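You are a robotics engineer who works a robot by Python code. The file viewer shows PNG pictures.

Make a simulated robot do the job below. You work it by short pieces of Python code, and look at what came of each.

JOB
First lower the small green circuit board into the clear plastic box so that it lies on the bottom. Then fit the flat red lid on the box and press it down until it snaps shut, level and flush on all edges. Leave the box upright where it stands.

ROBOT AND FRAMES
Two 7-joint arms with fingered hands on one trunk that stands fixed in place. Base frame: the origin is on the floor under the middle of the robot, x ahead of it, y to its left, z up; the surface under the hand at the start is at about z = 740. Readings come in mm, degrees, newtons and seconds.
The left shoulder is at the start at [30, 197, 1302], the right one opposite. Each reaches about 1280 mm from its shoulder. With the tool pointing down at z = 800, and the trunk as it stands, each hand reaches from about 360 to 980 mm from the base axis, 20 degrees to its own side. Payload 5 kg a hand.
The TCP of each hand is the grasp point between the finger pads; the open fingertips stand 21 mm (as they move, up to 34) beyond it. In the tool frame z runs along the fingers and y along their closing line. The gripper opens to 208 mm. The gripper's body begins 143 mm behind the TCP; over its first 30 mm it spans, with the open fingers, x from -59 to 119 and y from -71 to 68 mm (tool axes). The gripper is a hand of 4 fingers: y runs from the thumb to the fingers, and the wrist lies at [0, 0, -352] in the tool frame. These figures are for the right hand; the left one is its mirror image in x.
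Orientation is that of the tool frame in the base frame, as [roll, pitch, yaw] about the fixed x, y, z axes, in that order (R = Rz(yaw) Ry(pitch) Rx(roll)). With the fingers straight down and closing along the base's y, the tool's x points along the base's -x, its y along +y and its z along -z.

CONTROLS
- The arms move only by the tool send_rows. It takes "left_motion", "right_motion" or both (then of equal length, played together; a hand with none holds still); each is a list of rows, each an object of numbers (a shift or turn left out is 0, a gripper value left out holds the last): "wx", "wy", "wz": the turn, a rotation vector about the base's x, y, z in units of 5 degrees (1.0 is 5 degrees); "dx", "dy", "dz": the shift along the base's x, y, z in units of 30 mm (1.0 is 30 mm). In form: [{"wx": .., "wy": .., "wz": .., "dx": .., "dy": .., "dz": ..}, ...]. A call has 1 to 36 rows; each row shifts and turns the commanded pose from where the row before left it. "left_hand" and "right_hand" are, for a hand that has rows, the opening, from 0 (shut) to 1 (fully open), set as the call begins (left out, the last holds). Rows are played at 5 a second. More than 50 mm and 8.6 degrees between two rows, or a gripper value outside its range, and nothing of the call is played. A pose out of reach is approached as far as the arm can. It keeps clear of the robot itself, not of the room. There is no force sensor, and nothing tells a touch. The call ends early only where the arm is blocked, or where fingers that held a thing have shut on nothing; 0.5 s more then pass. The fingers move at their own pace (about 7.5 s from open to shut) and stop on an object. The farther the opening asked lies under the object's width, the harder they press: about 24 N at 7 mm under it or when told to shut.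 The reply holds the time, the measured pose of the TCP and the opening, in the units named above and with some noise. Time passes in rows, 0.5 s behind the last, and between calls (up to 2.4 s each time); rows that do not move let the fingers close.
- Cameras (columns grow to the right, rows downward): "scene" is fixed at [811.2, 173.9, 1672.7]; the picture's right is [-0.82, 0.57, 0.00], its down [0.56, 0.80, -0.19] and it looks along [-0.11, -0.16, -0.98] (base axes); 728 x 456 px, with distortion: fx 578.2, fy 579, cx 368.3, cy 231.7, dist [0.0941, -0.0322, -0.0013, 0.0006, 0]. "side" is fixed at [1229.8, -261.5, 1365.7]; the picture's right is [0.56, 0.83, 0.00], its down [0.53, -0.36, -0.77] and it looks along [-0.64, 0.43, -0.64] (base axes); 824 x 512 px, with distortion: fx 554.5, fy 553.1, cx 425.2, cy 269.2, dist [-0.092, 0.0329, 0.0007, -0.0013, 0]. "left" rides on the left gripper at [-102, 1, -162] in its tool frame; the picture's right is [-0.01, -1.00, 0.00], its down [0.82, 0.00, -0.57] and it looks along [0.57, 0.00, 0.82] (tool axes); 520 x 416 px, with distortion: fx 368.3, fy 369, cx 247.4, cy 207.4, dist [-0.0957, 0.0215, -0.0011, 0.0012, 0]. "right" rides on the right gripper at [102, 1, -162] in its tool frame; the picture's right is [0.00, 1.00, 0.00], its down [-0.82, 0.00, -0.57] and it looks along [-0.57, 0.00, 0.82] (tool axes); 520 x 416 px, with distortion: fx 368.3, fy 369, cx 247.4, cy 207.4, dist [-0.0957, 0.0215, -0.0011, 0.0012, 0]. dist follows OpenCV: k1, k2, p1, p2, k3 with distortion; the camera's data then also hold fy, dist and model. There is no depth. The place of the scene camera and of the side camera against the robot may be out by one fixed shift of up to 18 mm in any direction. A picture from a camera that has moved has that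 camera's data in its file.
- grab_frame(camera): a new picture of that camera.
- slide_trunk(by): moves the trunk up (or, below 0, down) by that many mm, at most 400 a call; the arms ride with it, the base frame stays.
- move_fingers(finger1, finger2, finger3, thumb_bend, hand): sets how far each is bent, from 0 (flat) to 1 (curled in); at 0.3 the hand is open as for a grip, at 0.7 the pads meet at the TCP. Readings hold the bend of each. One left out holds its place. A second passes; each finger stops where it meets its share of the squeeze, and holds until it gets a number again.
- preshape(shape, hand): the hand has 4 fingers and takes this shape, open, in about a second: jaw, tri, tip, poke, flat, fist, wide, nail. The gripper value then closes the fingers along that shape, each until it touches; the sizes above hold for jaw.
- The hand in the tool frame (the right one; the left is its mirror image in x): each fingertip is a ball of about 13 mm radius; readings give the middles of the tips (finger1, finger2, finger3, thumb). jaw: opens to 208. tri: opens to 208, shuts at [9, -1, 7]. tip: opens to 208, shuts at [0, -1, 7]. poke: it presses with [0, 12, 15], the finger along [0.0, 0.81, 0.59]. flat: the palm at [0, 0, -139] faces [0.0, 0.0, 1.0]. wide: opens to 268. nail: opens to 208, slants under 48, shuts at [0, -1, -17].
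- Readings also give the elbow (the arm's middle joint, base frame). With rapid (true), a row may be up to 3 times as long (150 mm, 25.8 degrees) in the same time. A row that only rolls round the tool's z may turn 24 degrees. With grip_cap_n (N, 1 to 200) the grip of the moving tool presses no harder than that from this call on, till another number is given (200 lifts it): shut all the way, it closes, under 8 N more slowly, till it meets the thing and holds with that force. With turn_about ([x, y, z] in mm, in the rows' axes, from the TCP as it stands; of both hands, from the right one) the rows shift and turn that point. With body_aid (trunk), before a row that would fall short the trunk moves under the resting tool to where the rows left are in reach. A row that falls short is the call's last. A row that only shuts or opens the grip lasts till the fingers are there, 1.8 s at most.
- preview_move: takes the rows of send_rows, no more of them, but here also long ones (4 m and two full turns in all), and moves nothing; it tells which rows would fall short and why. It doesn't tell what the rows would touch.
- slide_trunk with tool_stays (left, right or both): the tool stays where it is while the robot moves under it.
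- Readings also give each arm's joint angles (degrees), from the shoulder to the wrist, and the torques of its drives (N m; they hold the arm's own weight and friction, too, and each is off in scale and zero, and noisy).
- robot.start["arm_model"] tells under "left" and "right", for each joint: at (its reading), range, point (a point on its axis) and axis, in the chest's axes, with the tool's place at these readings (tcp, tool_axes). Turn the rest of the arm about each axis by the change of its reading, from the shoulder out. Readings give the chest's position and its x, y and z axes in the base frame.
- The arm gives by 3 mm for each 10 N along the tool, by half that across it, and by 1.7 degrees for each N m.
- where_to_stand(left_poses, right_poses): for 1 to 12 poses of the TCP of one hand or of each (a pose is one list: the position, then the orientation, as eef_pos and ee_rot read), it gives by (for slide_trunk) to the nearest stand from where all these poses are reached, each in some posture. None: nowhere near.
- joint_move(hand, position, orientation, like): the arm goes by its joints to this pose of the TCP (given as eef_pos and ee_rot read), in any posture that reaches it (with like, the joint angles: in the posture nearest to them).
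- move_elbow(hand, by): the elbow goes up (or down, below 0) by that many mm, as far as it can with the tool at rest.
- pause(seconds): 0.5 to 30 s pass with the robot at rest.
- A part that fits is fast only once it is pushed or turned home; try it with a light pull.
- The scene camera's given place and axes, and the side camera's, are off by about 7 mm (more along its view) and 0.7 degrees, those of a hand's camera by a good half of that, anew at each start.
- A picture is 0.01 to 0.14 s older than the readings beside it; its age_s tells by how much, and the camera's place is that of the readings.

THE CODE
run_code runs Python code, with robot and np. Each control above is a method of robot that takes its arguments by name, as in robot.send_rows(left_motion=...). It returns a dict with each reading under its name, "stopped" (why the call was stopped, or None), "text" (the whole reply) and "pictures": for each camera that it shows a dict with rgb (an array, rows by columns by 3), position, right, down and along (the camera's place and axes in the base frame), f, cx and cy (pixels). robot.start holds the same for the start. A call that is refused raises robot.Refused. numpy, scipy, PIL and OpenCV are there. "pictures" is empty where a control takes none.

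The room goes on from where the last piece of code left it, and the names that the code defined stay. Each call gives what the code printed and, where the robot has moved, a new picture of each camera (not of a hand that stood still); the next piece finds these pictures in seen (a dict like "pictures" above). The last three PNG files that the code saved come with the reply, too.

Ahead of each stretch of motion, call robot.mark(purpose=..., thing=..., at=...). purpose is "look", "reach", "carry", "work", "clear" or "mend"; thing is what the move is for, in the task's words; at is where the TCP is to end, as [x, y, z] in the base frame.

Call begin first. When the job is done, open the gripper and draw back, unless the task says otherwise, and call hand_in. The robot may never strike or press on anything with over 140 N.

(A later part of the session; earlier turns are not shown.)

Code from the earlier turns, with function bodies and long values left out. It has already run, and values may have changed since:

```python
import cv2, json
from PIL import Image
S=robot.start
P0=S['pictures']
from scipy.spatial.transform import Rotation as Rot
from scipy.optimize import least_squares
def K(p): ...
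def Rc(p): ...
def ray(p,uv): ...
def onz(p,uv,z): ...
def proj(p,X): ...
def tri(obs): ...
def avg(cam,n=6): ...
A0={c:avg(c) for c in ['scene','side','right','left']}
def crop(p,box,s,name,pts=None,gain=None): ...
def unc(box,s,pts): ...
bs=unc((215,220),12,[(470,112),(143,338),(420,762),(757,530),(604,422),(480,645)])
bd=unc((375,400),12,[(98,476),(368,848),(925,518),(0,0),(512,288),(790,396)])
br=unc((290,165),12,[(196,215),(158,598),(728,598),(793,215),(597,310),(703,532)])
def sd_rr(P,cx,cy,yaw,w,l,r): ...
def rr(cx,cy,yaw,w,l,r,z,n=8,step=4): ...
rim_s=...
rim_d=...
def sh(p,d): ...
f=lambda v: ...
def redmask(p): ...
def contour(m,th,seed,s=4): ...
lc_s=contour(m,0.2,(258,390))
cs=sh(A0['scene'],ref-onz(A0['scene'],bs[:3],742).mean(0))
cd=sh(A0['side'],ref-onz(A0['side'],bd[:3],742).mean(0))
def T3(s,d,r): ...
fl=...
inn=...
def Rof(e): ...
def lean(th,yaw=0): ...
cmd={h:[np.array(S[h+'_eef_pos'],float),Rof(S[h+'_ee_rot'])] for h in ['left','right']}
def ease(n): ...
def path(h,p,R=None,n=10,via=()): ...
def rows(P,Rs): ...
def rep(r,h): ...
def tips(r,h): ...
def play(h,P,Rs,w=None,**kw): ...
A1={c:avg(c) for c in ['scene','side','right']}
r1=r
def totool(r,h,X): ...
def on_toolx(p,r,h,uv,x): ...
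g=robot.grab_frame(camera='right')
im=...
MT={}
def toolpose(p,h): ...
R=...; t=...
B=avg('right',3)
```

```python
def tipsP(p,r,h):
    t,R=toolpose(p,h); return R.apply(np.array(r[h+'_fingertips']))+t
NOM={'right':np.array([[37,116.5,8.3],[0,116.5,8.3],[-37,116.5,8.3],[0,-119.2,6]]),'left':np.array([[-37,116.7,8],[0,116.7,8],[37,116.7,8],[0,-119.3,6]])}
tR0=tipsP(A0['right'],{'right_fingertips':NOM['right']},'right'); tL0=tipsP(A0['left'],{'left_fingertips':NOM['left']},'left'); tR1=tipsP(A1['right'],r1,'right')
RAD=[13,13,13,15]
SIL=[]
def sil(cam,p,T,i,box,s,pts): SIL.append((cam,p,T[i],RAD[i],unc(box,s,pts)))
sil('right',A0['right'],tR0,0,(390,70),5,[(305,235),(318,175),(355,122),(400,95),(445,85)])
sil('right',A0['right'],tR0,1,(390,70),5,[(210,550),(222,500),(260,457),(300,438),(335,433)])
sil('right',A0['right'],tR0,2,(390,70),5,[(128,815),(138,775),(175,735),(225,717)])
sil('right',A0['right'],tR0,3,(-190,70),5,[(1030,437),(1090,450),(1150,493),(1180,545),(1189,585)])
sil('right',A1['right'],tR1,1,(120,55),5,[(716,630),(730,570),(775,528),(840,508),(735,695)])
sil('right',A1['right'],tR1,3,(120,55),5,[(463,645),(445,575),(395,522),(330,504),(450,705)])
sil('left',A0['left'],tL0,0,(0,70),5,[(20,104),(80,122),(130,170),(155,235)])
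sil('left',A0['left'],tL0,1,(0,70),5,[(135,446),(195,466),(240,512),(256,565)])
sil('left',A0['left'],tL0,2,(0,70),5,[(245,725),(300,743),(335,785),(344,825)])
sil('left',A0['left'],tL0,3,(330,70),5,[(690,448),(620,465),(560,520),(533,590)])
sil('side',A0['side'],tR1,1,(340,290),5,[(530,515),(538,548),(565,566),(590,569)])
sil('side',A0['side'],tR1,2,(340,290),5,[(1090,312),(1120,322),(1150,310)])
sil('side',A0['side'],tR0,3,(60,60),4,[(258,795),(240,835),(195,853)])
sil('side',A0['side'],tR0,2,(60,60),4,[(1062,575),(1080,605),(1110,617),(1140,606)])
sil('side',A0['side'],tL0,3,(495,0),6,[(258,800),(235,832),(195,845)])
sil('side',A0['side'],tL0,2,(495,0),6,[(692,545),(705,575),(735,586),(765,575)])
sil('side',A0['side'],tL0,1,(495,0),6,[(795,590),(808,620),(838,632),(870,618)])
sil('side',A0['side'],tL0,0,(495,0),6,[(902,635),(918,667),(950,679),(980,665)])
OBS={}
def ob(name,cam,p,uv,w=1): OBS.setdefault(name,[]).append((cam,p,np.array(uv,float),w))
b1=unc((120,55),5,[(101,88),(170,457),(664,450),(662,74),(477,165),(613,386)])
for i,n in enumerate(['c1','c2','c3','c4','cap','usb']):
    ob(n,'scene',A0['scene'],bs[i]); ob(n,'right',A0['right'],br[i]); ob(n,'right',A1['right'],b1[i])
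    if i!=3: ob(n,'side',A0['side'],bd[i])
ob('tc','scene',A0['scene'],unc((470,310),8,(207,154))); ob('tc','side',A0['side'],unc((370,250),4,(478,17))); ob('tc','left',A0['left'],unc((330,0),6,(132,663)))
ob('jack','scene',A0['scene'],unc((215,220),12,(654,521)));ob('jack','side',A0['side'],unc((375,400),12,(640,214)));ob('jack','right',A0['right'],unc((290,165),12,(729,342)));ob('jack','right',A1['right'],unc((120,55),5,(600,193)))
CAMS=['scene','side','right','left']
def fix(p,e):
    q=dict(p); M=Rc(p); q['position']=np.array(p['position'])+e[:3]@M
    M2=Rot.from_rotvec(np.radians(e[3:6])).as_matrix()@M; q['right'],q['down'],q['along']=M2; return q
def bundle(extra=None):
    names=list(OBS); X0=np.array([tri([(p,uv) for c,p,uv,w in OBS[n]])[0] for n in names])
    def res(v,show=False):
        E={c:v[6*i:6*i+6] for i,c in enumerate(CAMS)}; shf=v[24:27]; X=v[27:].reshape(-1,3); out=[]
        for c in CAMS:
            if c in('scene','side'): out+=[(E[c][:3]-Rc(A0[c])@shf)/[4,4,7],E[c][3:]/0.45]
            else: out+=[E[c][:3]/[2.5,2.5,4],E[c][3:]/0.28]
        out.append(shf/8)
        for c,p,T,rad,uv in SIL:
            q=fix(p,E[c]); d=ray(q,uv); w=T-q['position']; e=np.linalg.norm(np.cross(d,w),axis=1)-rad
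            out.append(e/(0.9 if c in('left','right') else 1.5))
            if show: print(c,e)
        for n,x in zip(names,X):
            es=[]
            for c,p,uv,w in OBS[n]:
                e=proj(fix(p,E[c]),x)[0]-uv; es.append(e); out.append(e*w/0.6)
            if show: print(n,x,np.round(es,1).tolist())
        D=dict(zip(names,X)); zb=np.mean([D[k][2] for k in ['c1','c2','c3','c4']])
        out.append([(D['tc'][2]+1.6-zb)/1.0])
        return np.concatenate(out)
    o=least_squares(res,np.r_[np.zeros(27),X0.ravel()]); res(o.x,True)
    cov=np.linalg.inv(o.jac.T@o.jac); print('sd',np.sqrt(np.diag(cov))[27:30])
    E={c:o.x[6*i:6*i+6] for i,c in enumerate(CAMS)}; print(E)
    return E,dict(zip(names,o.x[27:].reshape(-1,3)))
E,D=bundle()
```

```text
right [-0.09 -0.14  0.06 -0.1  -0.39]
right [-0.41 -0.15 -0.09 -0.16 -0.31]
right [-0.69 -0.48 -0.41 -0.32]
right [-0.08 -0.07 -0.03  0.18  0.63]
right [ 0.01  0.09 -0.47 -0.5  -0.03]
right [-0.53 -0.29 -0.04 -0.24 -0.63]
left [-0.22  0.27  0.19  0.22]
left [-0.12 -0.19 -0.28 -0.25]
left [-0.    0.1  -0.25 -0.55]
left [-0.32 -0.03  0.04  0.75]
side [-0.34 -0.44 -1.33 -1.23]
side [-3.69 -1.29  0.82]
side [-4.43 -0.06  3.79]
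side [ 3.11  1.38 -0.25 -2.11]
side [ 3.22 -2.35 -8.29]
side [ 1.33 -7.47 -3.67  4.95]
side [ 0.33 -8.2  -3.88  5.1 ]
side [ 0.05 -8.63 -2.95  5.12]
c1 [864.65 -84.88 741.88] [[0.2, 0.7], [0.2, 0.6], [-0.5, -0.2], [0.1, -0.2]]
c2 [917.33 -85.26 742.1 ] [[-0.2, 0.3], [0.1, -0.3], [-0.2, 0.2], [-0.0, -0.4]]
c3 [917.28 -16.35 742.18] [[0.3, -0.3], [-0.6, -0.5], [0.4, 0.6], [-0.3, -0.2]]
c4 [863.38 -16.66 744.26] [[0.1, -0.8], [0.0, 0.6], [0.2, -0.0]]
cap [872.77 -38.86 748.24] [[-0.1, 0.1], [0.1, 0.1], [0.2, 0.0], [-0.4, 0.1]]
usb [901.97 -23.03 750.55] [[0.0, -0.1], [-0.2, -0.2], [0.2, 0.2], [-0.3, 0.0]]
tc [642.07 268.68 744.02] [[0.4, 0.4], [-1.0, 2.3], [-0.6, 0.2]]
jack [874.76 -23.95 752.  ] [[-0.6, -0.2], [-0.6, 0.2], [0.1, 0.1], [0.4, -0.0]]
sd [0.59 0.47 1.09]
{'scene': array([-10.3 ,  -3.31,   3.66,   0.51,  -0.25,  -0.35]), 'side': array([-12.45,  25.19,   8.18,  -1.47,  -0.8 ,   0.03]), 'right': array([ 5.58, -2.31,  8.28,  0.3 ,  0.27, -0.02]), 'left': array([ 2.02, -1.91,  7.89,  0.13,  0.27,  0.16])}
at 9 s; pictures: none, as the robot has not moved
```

```python
CEN=[]
SILs=[s for s in SIL if s[0]=='side']; SIL[:]=[s for s in SIL if s[0]!='side']
for c,p,T,rad,uv in SILs:
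    dist=np.linalg.norm(T-p['position']); d=ray(p,uv)
    o=least_squares(lambda u: np.linalg.norm(np.cross(d,ray(p,u)[0]*dist),axis=1)-rad, uv.mean(0)+[0,-6],diff_step=1e-4)
    print(o.x,proj(p,T)[0],o.fun); CEN.append((c,p,T,o.x))
def bundle(show=True):
    names=list(OBS); X0=np.array([tri([(p,uv) for c,p,uv,w in OBS[n]])[0] for n in names])
    def res(v,show=False):
        E={c:v[6*i:6*i+6] for i,c in enumerate(CAMS)}; shf=v[24:27]; X=v[27:].reshape(-1,3); out=[]
        for c in CAMS:
            if c in('scene','side'): out+=[(E[c][:3]-Rc(A0[c])@shf)/[4,4,9],E[c][3:]/0.45]
            else: out+=[E[c][:3]/[2.5,2.5,5],E[c][3:]/0.28]
        out.append(shf/8)
        for c,p,T,rad,uv in SIL:
            q=fix(p,E[c]); d=ray(q,uv); w=T-q['position']; e=np.linalg.norm(np.cross(d,w),axis=1)-rad
            out.append(e/0.9)
            if show: print(c,e)
        for c,p,T,uv in CEN:
            e=proj(fix(p,E[c]),T)[0]-uv; out.append(e/1.0)
            if show: print(c,e)
        for n,x in zip(names,X):
            es=[]
            for c,p,uv,w in OBS[n]:
                e=proj(fix(p,E[c]),x)[0]-uv; es.append(e); out.append(e*w/0.6)
            if show: print(n,x,np.round(es,1).tolist())
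        D=dict(zip(names,X)); zs=np.array([D[k][2] for k in ['c1','c2','c3','c4']]); zb=zs.mean()
        out.append([(D['tc'][2]+1.6-zb)/1.0]); out.append((zs-zb)/0.3)
        return np.concatenate(out)
    o=least_squares(res,np.r_[np.zeros(27),X0.ravel()]); res(o.x,show)
    cov=np.linalg.inv(o.jac.T@o.jac); print('sd',np.sqrt(np.diag(cov))[27:30])
    E={c:o.x[6*i:6*i+6] for i,c in enumerate(CAMS)}; print(E)
    return E,dict(zip(names,o.x[27:].reshape(-1,3)))
E,D=bundle()
```

```text
[455.93 392.86] [453.03 397.99] [-0.2   0.32 -0.18 -0.02]
[563.11 343.52] [556.64 350.06] [-0.14  0.23 -0.14]
[107.98 258.18] [115.12 266.13] [ 0. -0.  0.]
[336.88 202.43] [337.2  211.69] [ 0.31 -0.29  0.06  0.18]
[527.68 130.  ] [524.34 139.34] [ 0.02 -0.04  0.02]
[617.63  89.38] [612.62  98.63] [-0.24  0.17  0.06 -0.2 ]
[634.92  96.7 ] [629.53 106.16] [-0.42  0.14  0.34 -0.5 ]
[653.15 104.31] [647.25 114.1 ] [-0.22 -0.06  0.4  -0.43]
right [-0.12 -0.11  0.16  0.03 -0.24]
right [-0.33 -0.01  0.09  0.02 -0.13]
right [-0.51 -0.25 -0.15 -0.1 ]
right [ 0.35  0.17 -0.07 -0.09  0.22]
right [ 0.13  0.32 -0.17 -0.22 -0.06]
right [-0.68 -0.27  0.16  0.09 -0.9 ]
left [-0.2   0.22  0.08  0.07]
left [-0.01 -0.08 -0.21 -0.22]
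left [ 0.21  0.37  0.01 -0.34]
left [-0.08 -0.18 -0.51  0.01]
side [0.25 0.49]
side [-0.94  0.51]
side [ 0.56 -0.39]
side [-0.16 -0.31]
side [ 0.23 -0.25]
side [-0.28 -0.11]
side [-0.23 -0.05]
side [-0.27  0.14]
c1 [864.72 -85.53 740.27] [[0.4, 0.4], [0.1, 0.7], [-0.4, -0.1], [0.2, -0.2]]
c2 [917.52 -85.76 740.42] [[-0.2, 0.0], [0.2, -0.2], [0.1, -0.1], [-0.2, 0.3]]
c3 [917.55 -16.69 740.38] [[0.1, -0.2], [-0.5, -0.5], [0.2, 0.2], [0.2, 0.0]]
c4 [864.37 -16.8  740.34] [[0.1, -0.0], [-0.3, 0.4], [0.1, -0.1]]
cap [872.97 -39.28 746.49] [[-0.0, 0.1], [0.0, 0.1], [-0.0, -0.1], [-0.1, 0.0]]
usb [902.08 -23.37 749.29] [[-0.0, -0.1], [-0.1, -0.1], [0.0, 0.0], [0.1, -0.0]]
tc [641.82 264.12 738.34] [[0.0, 0.0], [0.1, -0.3], [0.1, -0.0]]
jack [874.97 -24.29 750.31] [[-0.5, -0.2], [-0.1, 0.0], [0.1, 0.1], [0.1, -0.2]]
sd [0.56 0.46 0.87]
{'scene': array([-3.27,  2.39, 11.88,  0.13,  0.28, -0.08]), 'side': array([-0.02,  9.04, 16.46,  0.03,  0.21, -0.2 ]), 'right': array([ 5.82, -2.15,  7.99,  0.17,  0.38, -0.07]), 'left': array([ 0.63, -1.34,  7.14, -0.07, -0.14,  0.15])}
at 9 s; pictures: none, as the robot has not moved
```

```python
F=lambda p,c: fix(p,E[c])
cs,cd=F(A0['scene'],'scene'),F(A0['side'],'side')
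def circ(p,T,rad):
    w=T-p['position']; w/=np.linalg.norm(w); a=np.cross(w,[0,0,1.]); a/=np.linalg.norm(a); b=np.cross(w,a)
    return proj(p,[T+rad*(a*np.cos(t)+b*np.sin(t)) for t in np.linspace(0,6.28,60)])
crop(A1['side'],(390,365,490,450),11,'a.png',pts=[circ(cd,tR1[1],13),circ(cd,tR1[3],15)])
crop(A0['side'],(75,215,145,285),12,'b.png',pts=[circ(cd,tR0[3],15)])
rim_r=unc((390,70),5,[(310,146),(250,155),(195,195),(165,245),(140,340),(121,440),(135,485),(190,514)])
rim_l=unc((330,0),6,[(822,10),(797,110),(785,190),(800,255),(850,300),(920,318),(1130,326)])
f=lambda v: np.r_[sd_rr(onz(cs,rim_s,v[6]),*v[:6]),sd_rr(onz(cd,rim_d,v[6]),*v[:6])-0.7,sd_rr(onz(F(A0['right'],'right'),rim_r,v[6]),*v[:6])-0.5,sd_rr(onz(F(A0['left'],'left'),rim_l,v[6]),*v[:6])]
o=least_squares(f,[760,120,0,90,160,20,800]); print('rim',o.x,o.fun); BOX=o.x
o=least_squares(lambda v: sd_rr(onz(cs,fl,741),*v),[768,113,0,70,140,15]);print('floor line',o.x)
o=least_squares(lambda v: sd_rr(onz(cs,inn,BOX[6]),*v),[768,113,0,70,140,15]);print('rim inner',o.x)
o=least_squares(lambda v: sd_rr(onz(cs,lc_s,753),*v),[990,130,0,100,170,20]); print('lid',o.x)
c1=F(A1['right'],'right')
print('usb top',onz(c1,unc((120,55),5,[(566,349),(569,425),(659,424),(658,346)]),749.3))
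print('usb base',onz(c1,unc((120,55),5,[(571,320),(658,318)]),740.35))
print('hdr base',onz(c1,unc((120,55),5,[(192,435),(493,431)]),740.35), onz(c1,unc((120,55),5,[(183,461),(490,457),(490,470)]),747.6))
```

```text
rim [770.9  109.66   0.4   91.23 163.87  26.17 796.48] [ 0.22 -0.15 -1.05 -1.57 -1.31 -1.63 -0.22  0.33  0.76 -0.05 -0.08  0.68  0.97  1.04  0.92  0.65  0.41  0.06  0.23  0.19 -0.24  0.55  0.29 -1.01
 -0.1   0.38  0.17  0.86  1.1   0.28 -1.22 -0.85 -1.57 -1.11 -0.31 -0.04 -0.02  0.02 -0.04 -0.29  0.53 -0.25  0.72  0.65  0.2   0.22 -0.77 -0.99
 -1.29  0.31  0.1   0.2   0.66  0.38  1.11  0.96]
floor line [771.66 109.06  -0.16  64.98 138.89  16.85]
rim inner [771.67 110.15   0.06  79.56 153.25  21.24]
lid [992.8  129.18  -0.11 100.95 171.97  33.01]
usb top [[896.61 -29.28 749.3 ]
 [907.83 -29.31 749.3 ]
 [907.79 -17.48 749.3 ]
 [896.3  -17.55 749.3 ]]
usb base [[897.32 -28.98 740.35]
 [897.15 -17.55 740.35]]
hdr base [[914.15 -82.18 740.35]
 [914.13 -40.32 740.35]] [[913.75 -81.94 747.6 ]
 [913.72 -40.21 747.6 ]
 [915.77 -40.34 747.6 ]]
at 9 s; pictures: a.png, b.png
```

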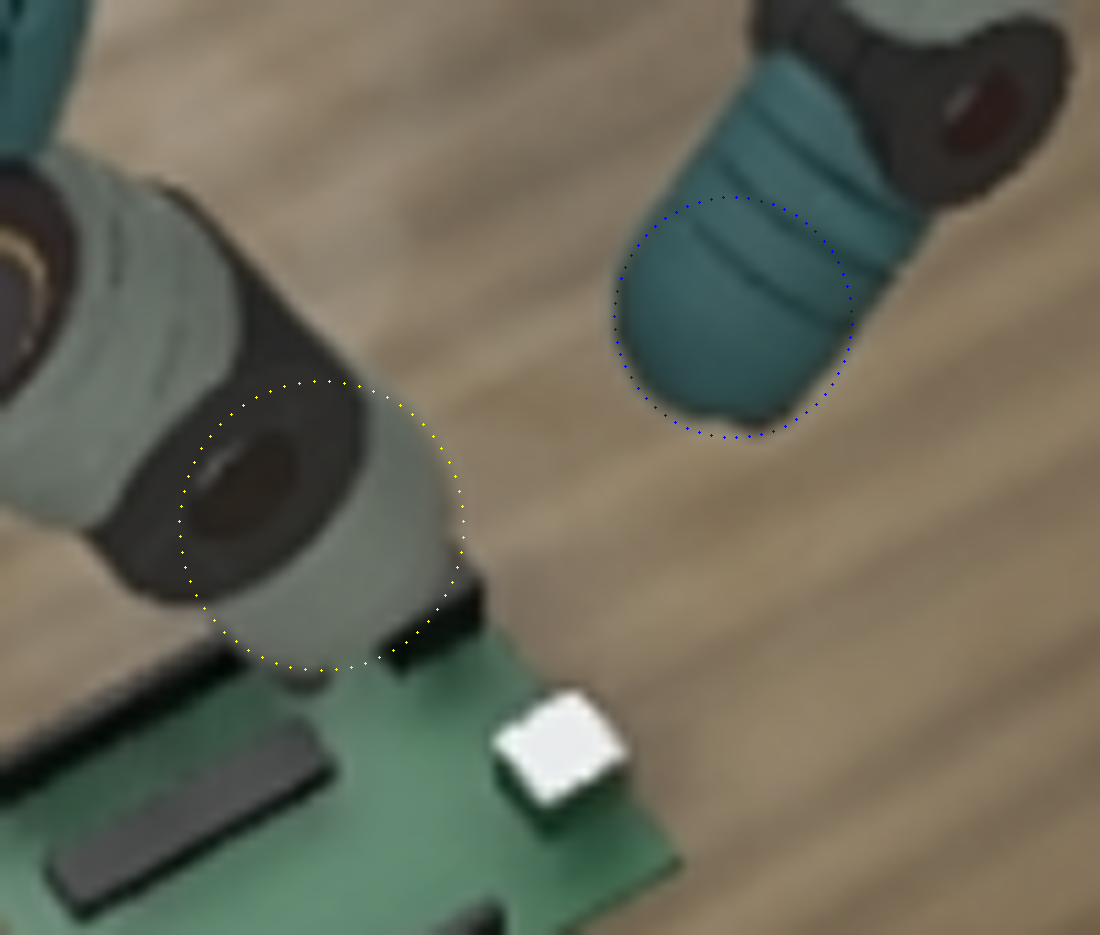

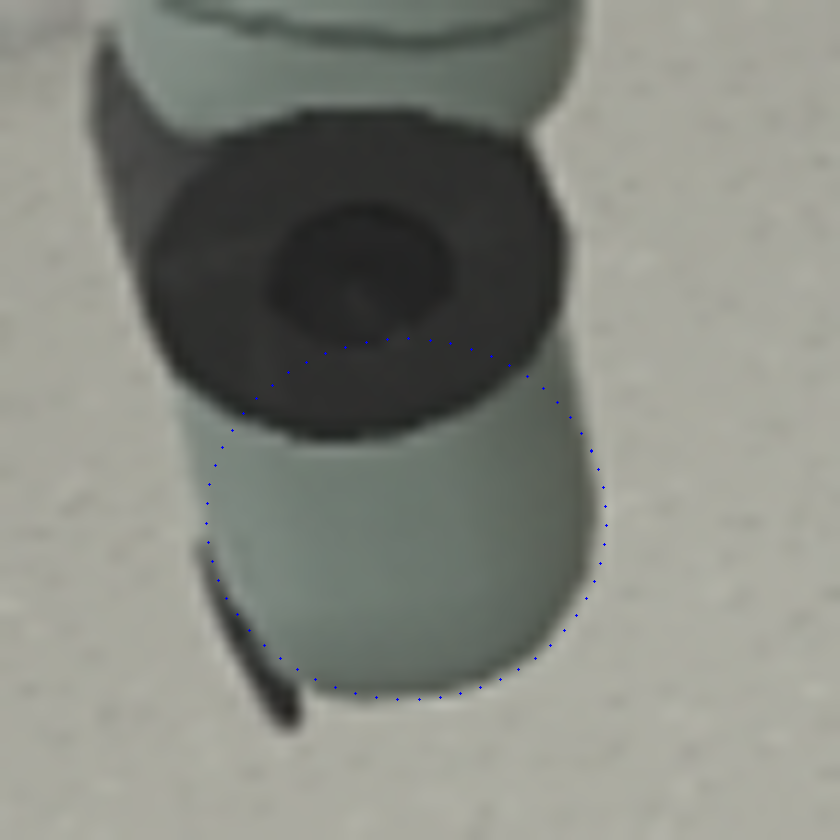

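```python
P,Rs=path('right',[900.8,-23.0,762.6],lean(3),n=9)
print(robot.preview_move(right_motion=rows(P,Rs))['text'])
r=play('right',P,Rs,w=19); r2=r
A2={c:avg(c,4) for c in ['side','right']}
t,R=toolpose(A2['right'],'right'); print(t,R.as_euler('xyz',degrees=True)); T=tipsP(A2['right'],r,'right'); print(T)
c2=F(A2['right'],'right')
crop(A2['right'],(100,100,330,260),5,'a.png',pts=[circ(c2,T[1],13),circ(c2,T[3],15),proj(c2,[D[k] for k in D])])
crop(A2['side'],(375,380,495,480),9,'b.png',pts=[circ(cd,T[1],13),circ(cd,T[3],15)])
```

```text
every row is in reach
right fingertips at the last pose, as now bent (base frame): [[861.0, 141.0, 782.0], [899.0, 3.0, 755.0], [935.0, 141.0, 786.0], [899.0, -51.0, 758.0]]
t 10.7 stopped None cmd [900.8 -23.  762.6] [ 180.    3. -180.]
  eef_pos [899.5, -23.5, 765.8]
  ee_rot [-179.7, 2.8, 180.0]
  width 18.1
  bend [0.0, 0.66, 0.0, 0.66]
  fingertips [[36.4, 164.4, -20.2], [-0.7, 21.6, 8.7], [-36.6, 163.7, -20.1], [0.1, -25.1, 6.4]]
  joint angles [-7.0, 83.2, -0.3, 45.4, -25.4, 53.5, -67.9]
  joint torques [-22.41, -64.27, 7.26, -14.97, 0.06, -0.38, 0.02]
  tips base [[862.2, 141.0, 783.3], [900.6, -1.9, 757.0], [935.1, 140.3, 786.8], [899.7, -48.6, 759.5]]
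[899.98 -23.59 763.93] [-179.81    3.05 -179.99]
[[862.56 140.87 781.63]
 [901.15  -2.02 755.21]
 [935.46 140.18 785.41]
 [900.22 -48.71 757.61]]
at 11 s; pictures: scene, right, side, a.png, b.png
```

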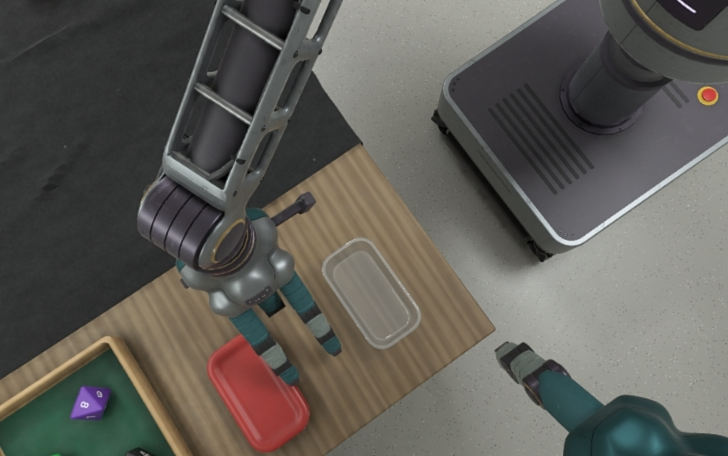

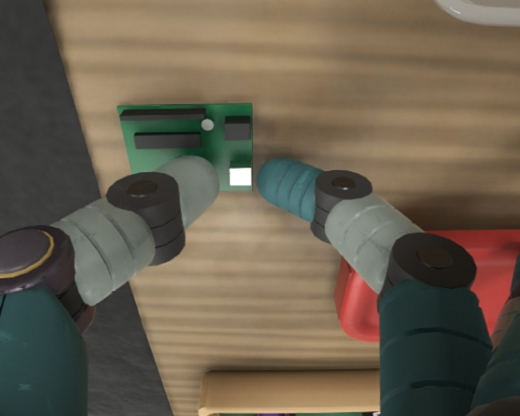

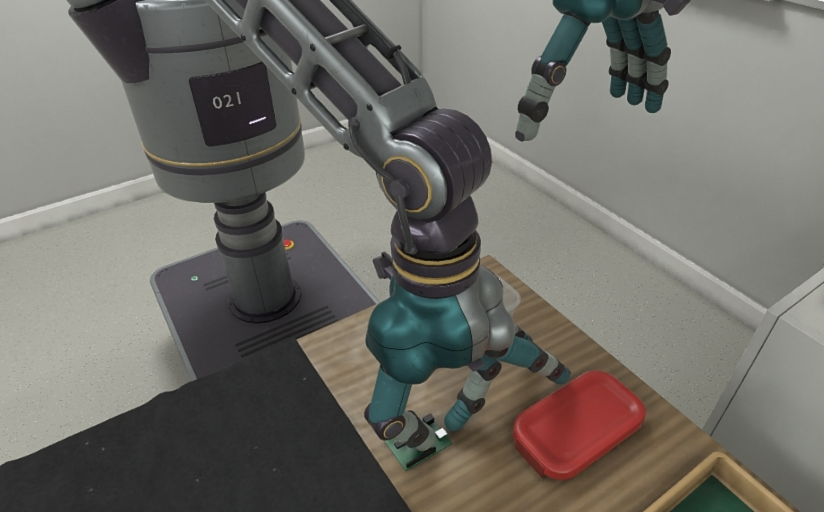

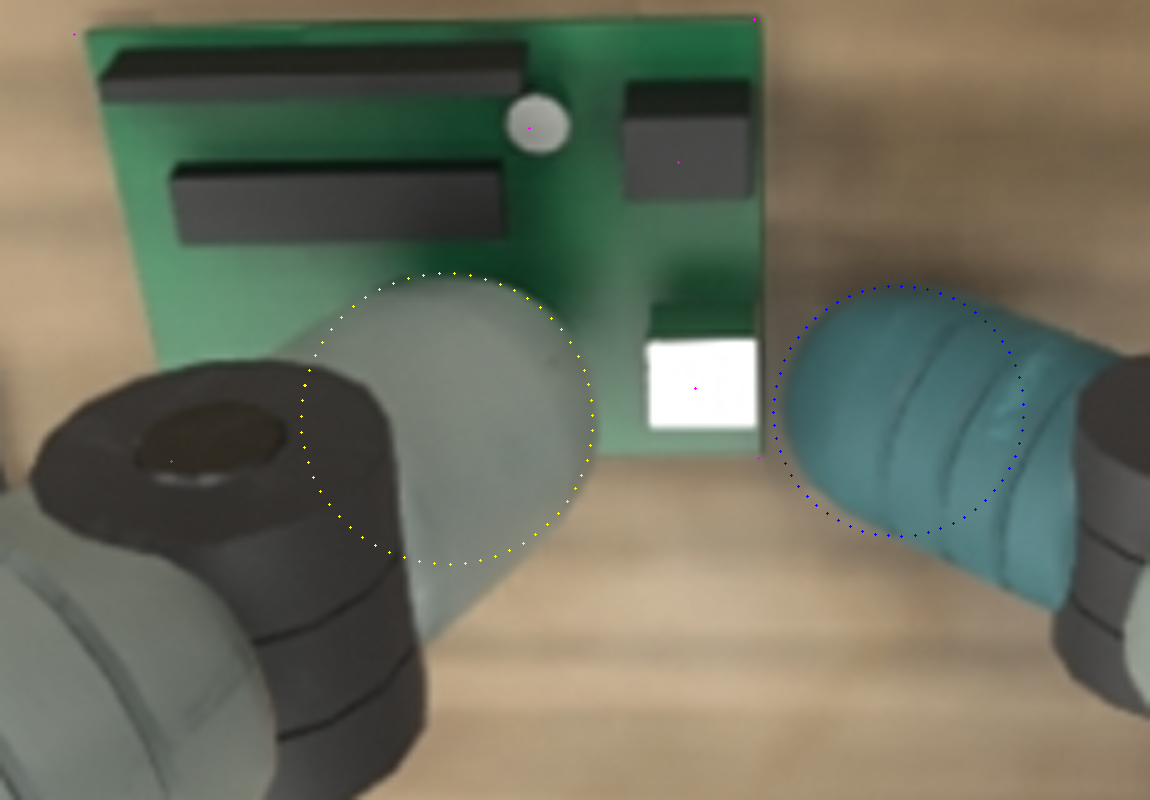

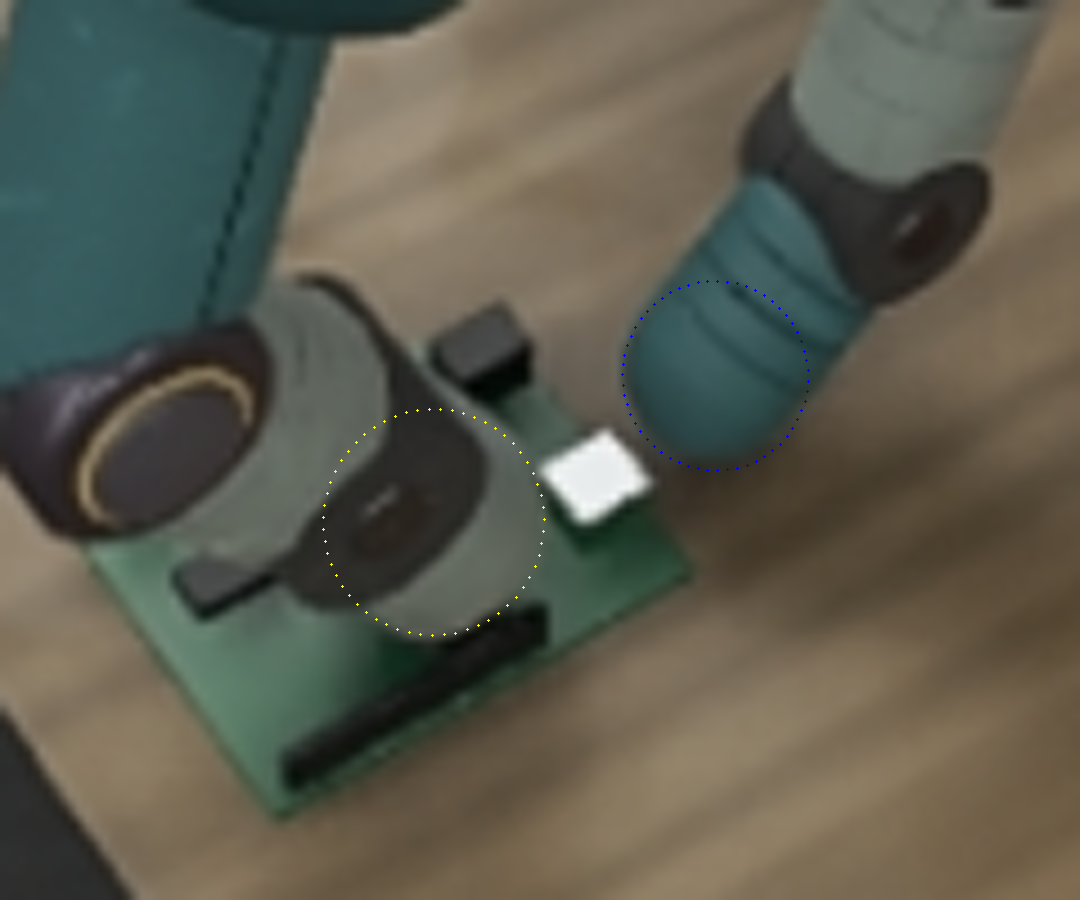

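```python
Rg=Rot.from_euler('x',-2,degrees=True)*lean(3)
P,Rs=path('right',[901.3,-21.9,759.8],Rg,n=2)
r=play('right',P,Rs)
def hold(h,n): return [cmd[h][0]]*(n+1),[cmd[h][1]]*(n+1)
r=play('right',*hold('right',3),w=0,grip_cap_n=9); r3=r
def lookR(r,box=(100,100,330,260),sbox=(375,380,495,480),ss=9):
    A={c:avg(c,4) for c in ['side','right']}
    t,R=toolpose(A['right'],'right'); print('settled',t,R.as_euler('xyz',degrees=True)); T=tipsP(A['right'],r,'right'); print(T)
    c2=F(A['right'],'right')
    crop(A['right'],box,5,'a.png',pts=[circ(c2,T[1],13),circ(c2,T[3],15),proj(c2,[D[k] for k in D])])
    crop(A['side'],sbox,ss,'b.png',pts=[circ(cd,T[1],13),circ(cd,T[3],15)])
    return A
A3=lookR(r)
```

```text
t 11.4 stopped None cmd [901.3 -21.9 759.8] [-178.     3.  -179.9]
  eef_pos [898.8, -21.1, 762.5]
  ee_rot [-177.8, 2.7, 179.9]
  width 19.4
  bend [0.0, 0.66, 0.0, 0.66]
  fingertips [[36.4, 164.4, -20.2], [0.8, 21.6, 8.2], [-36.6, 163.7, -20.1], [0.1, -25.2, 5.2]]
  joint angles [-8.1, 84.4, -1.3, 43.4, -25.9, 55.1, -67.0]
  joint torques [-19.84, -60.84, 6.78, -16.76, -0.26, -0.37, -0.09]
  tips base [[862.1, 144.0, 774.6], [898.5, 0.2, 753.4], [935.0, 143.2, 778.0], [898.9, -46.5, 758.3]]
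t 13.6 stopped None cmd [901.3 -21.9 759.8] [-178.     3.  -179.9]
  eef_pos [899.1, -21.2, 762.6]
  ee_rot [-177.8, 2.9, -179.8]
  width 5.9
  bend [0.11, 0.68, 0.11, 0.7]
  fingertips [[37.7, 145.9, -5.5], [-0.3, 17.1, 7.9], [-36.4, 147.9, -6.3], [0.1, -14.3, 5.4]]
  joint angles [-8.2, 84.3, -1.4, 43.7, -26.0, 54.8, -66.9]
  joint torques [-18.45, -61.83, 7.94, -15.51, 0.14, -0.12, -0.08]
  tips base [[860.9, 124.7, 760.6], [899.8, -4.4, 754.1], [934.9, 127.0, 765.1], [899.3, -35.7, 757.8]]
settled [900.96 -22.5  762.54] [-177.88    2.92 -179.71]
[[862.57 123.31 760.7 ]
 [901.61  -5.7  754.03]
 [936.52 125.71 765.21]
 [901.19 -36.99 757.67]]
at 14 s; pictures: scene, right, side, a.png, b.png
```

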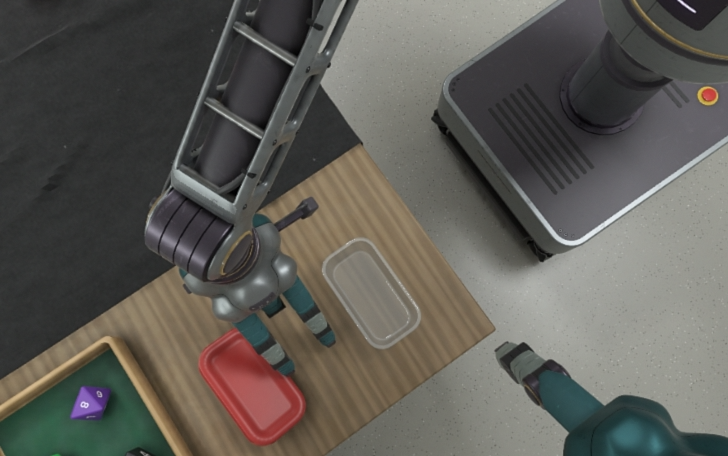

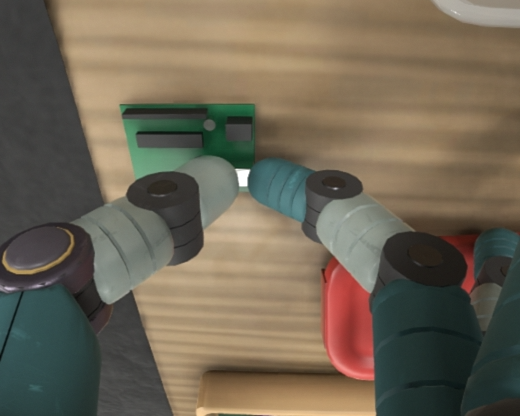

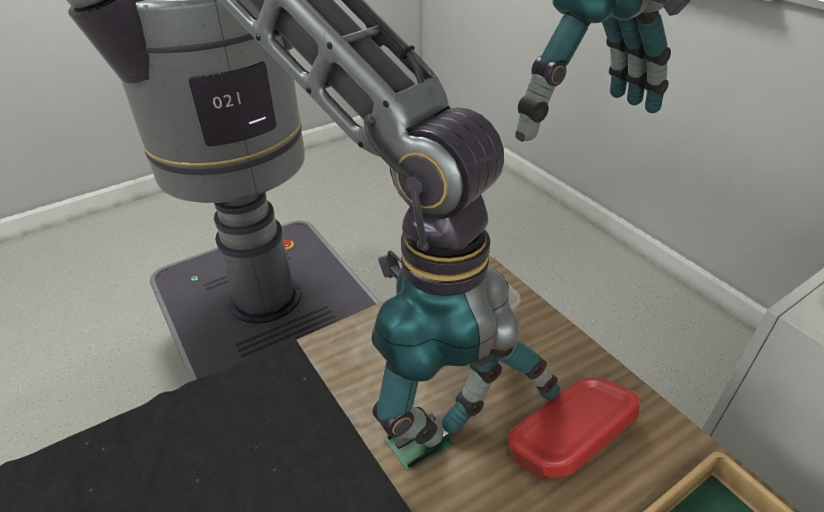

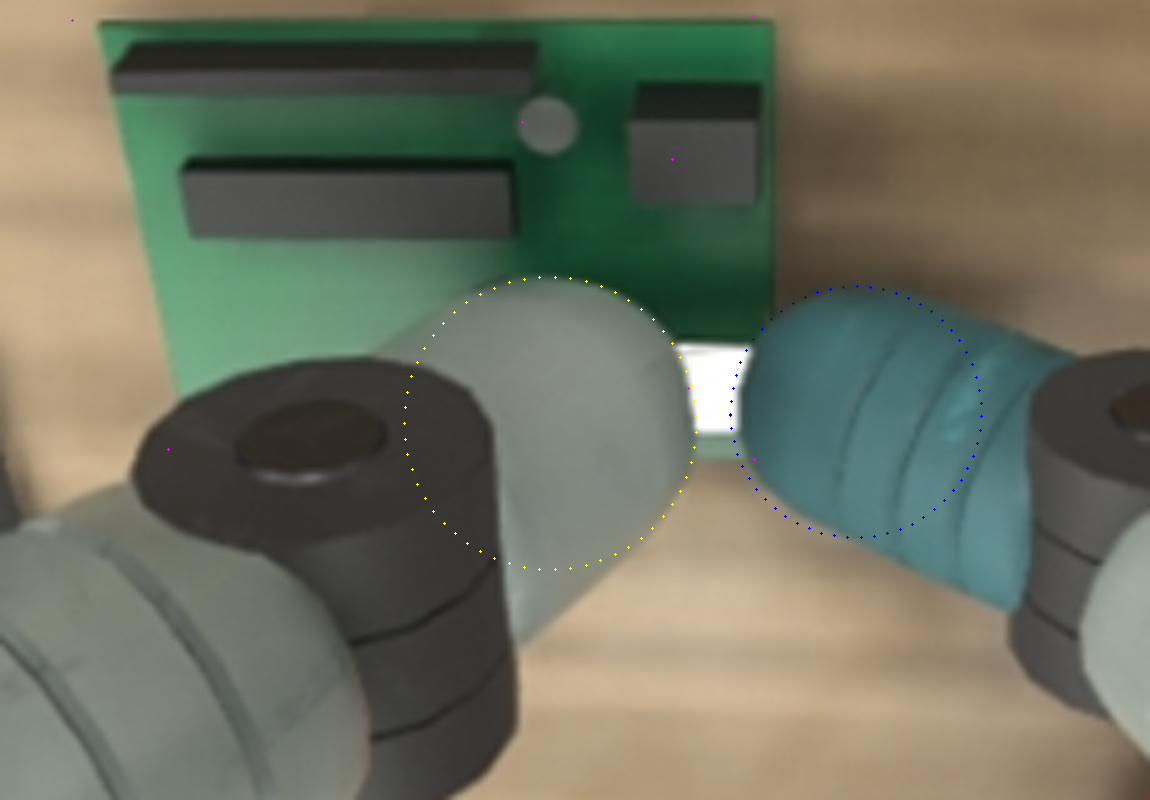

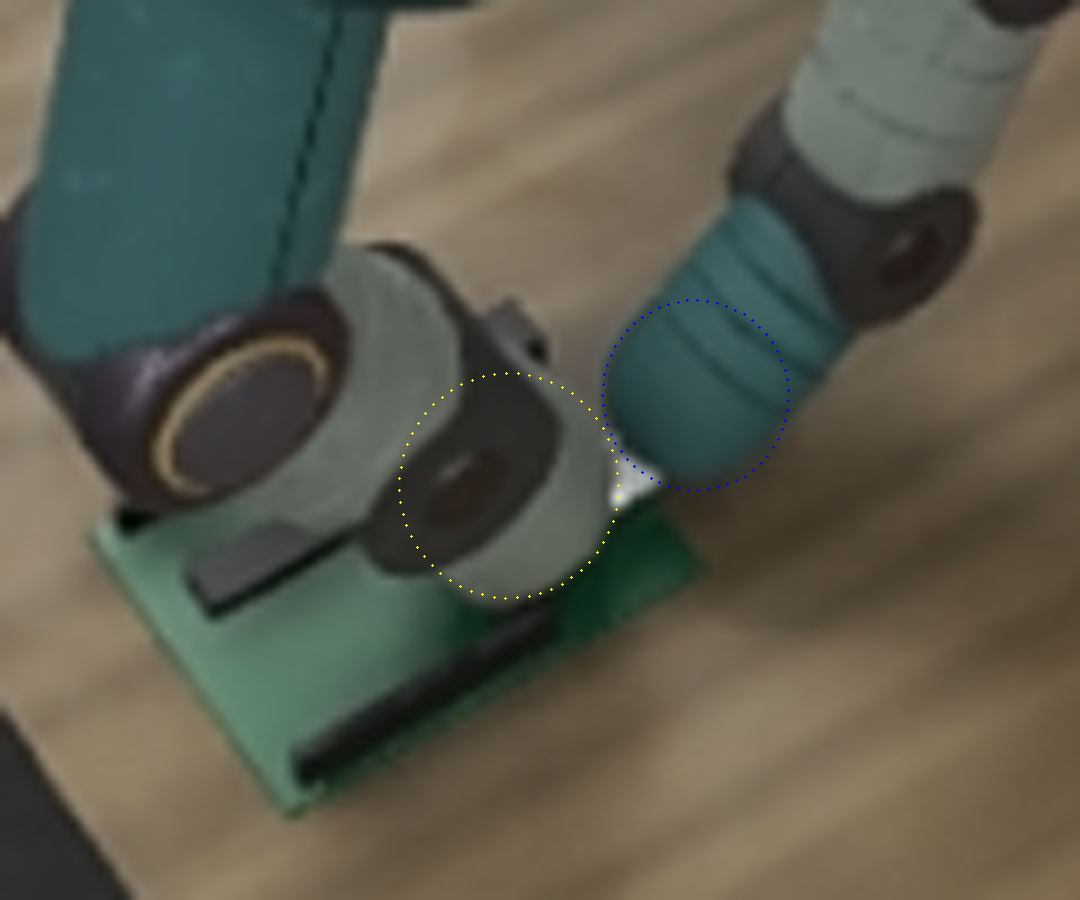

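```python
robot.mark(purpose='carry',thing='small green circuit board',at=[781,113,765])
P,Rs=path('right',cmd['right'][0]+[0,0,45],n=12)
r=play('right',P,Rs); r4=r
A4=lookR(r,box=(100,80,330,260),sbox=(370,360,500,480),ss=8)
```

```text
t 15.4 stopped stopped in row 7 (right hand): the held thing left the tool; the commanded pose is now the measured one cmd [901.3 -21.9 804.8] [-178.     3.  -179.9]
  eef_pos [899.9, -23.3, 787.8]
  ee_rot [-178.0, 2.9, -179.9]
  width 0.0
  bend [0.01, 0.7, 0.01, 0.7]
  fingertips [[36.6, 162.9, -17.8], [-0.4, 12.0, 8.0], [-36.2, 162.1, -18.3], [0.4, -13.0, 5.6]]
  joint angles [-8.6, 81.7, -1.2, 46.2, -26.0, 54.9, -66.6]
  joint torques [-22.29, -65.46, 6.91, -18.28, -0.17, 0.01, 0.15]
  tips base [[862.4, 140.1, 798.0], [900.7, -11.6, 779.4], [935.1, 139.4, 802.2], [899.8, -36.5, 782.6]]
settled [900.05 -23.05 785.69] [-178.11    2.97 -179.98]
[[862.81 140.34 796.21]
 [900.88 -11.32 777.33]
 [935.49 139.58 800.5 ]
 [899.92 -36.22 780.51]]
at 15 s; pictures: scene, right, side, a.png, b.png
```

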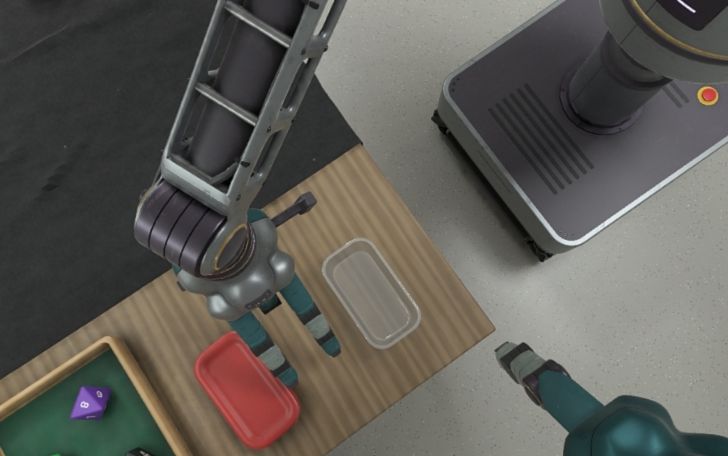

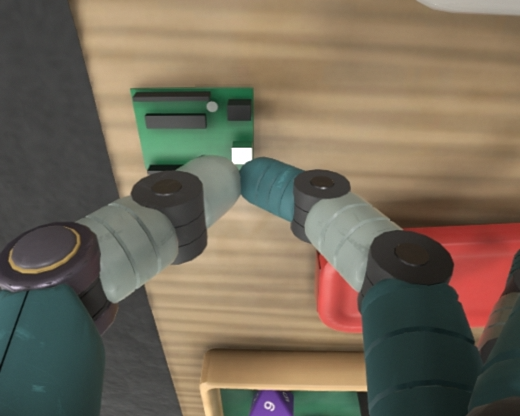

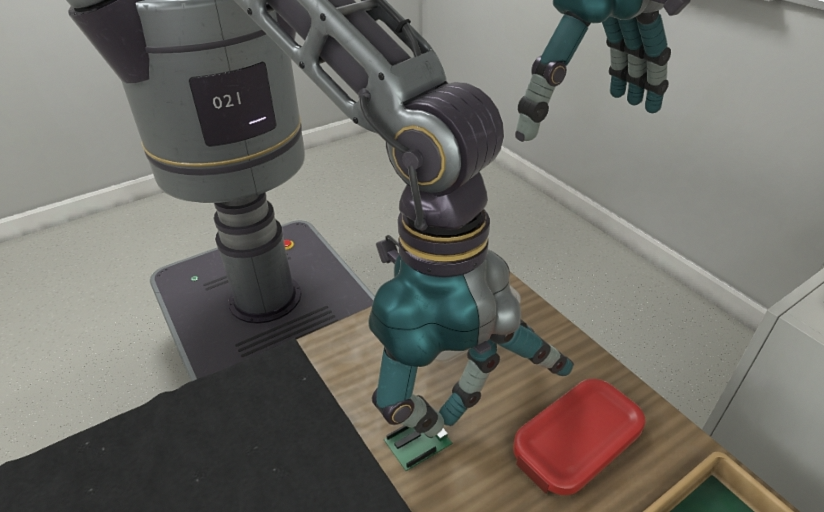

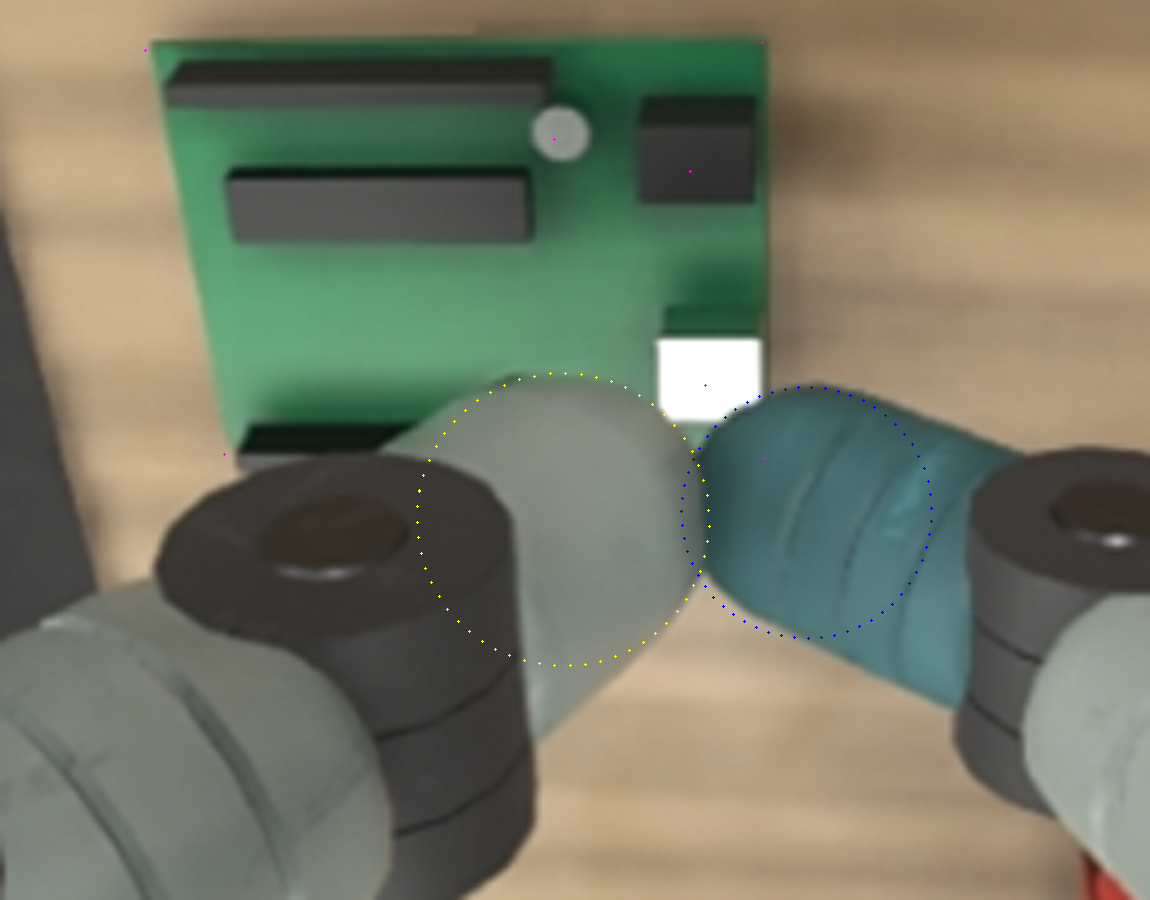

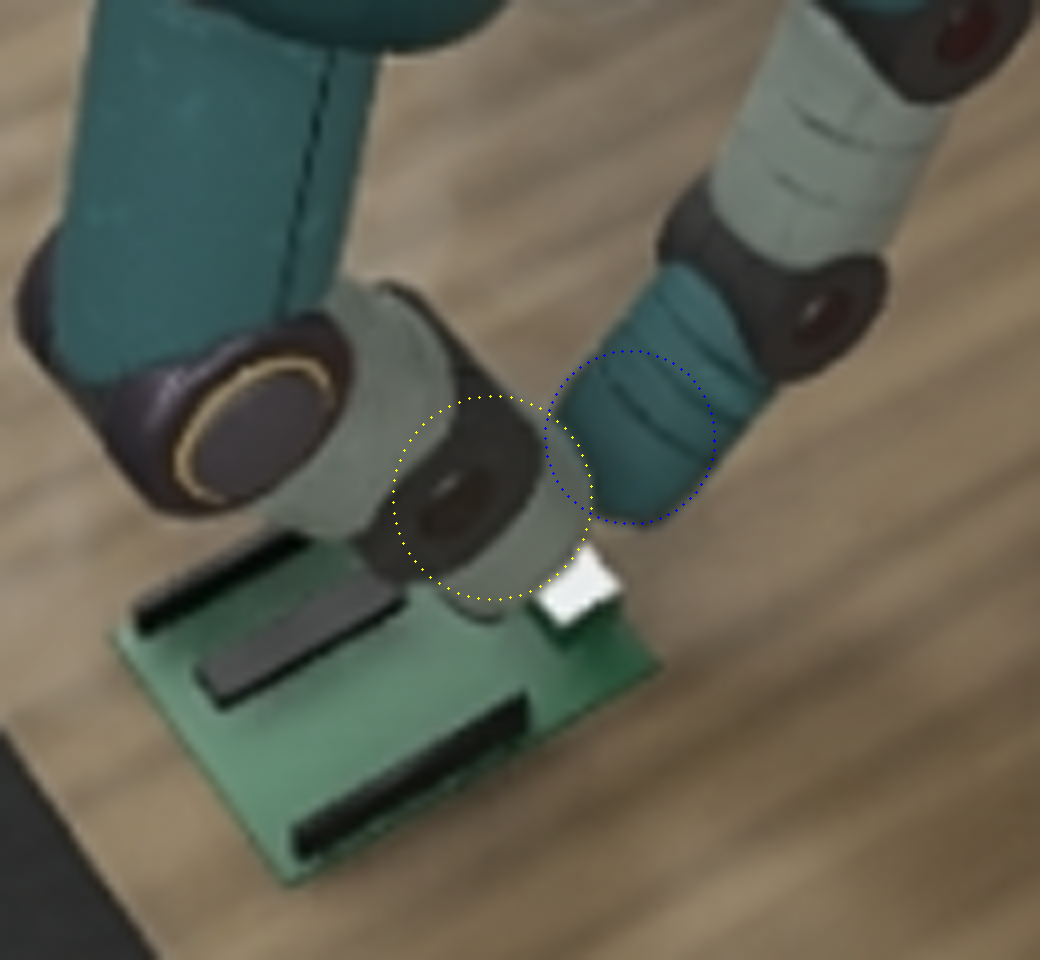

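```python
print(r4['text'])
cmd['right']=list(toolpose(A4['right'],'right'))
crop(A1['right'],(0,140,260,340),5,'a.png')
crop(A1['right'],(260,140,520,340),5,'b.png')
crop(A0['side'],(60,60,370,290),4,'c.png',gain=1)
```

```text
time_s: 15.4
left_eef_pos: [693.9, 390.8, 1002.6]
left_ee_rot: [180.0, -0.1, 179.9]
left_width: 208.0
left_shape: jaw
left_bend: [0.3, 0.3, 0.3, 0.3]
left_fingertips: [[-37.6, 115.9, 7.4], [0.4, 117.2, 8.1], [36.8, 117.1, 8.0], [0.3, -119.8, 6.1]]
left_joint angles: [8.4, 35.0, -7.3, 94.7, -21.1, 47.2, 89.6]
left_joint torques: [-12.91, -52.25, 7.25, -16.06, -0.57, -0.34, 0.07]
left_elbow: [337.7, 369.6, 1629.4]
right_eef_pos: [899.9, -23.3, 787.8]
right_ee_rot: [-178.0, 2.9, -179.9]
right_width: 0.0
right_shape: tip
right_bend: [0.01, 0.7, 0.01, 0.7]
right_fingertips: [[36.6, 162.9, -17.8], [-0.4, 12.0, 8.0], [-36.2, 162.1, -18.3], [0.4, -13.0, 5.6]]
right_joint angles: [-8.6, 81.7, -1.2, 46.2, -26.0, 54.9, -66.6]
right_joint torques: [-22.29, -65.46, 6.91, -18.28, -0.17, 0.01, 0.15]
right_elbow: [503.9, -137.8, 1348.8]
right joints allow a turn about the tool's z of: [260.0, -110.0]
trunk travel left (down, up): [-154.0, 336.0]
chest position: [5.9, 1.7, 1299.9]
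chest axes: [[1.0, 0.0, -0.0049], [0.0, 1.0, -0.0014], [0.0049, 0.0014, 1.0]]
stopped in row 7 (right hand): the held thing left the tool; the commanded pose is now the measured one
at 15 s; pictures: a.png, b.png, c.png
```

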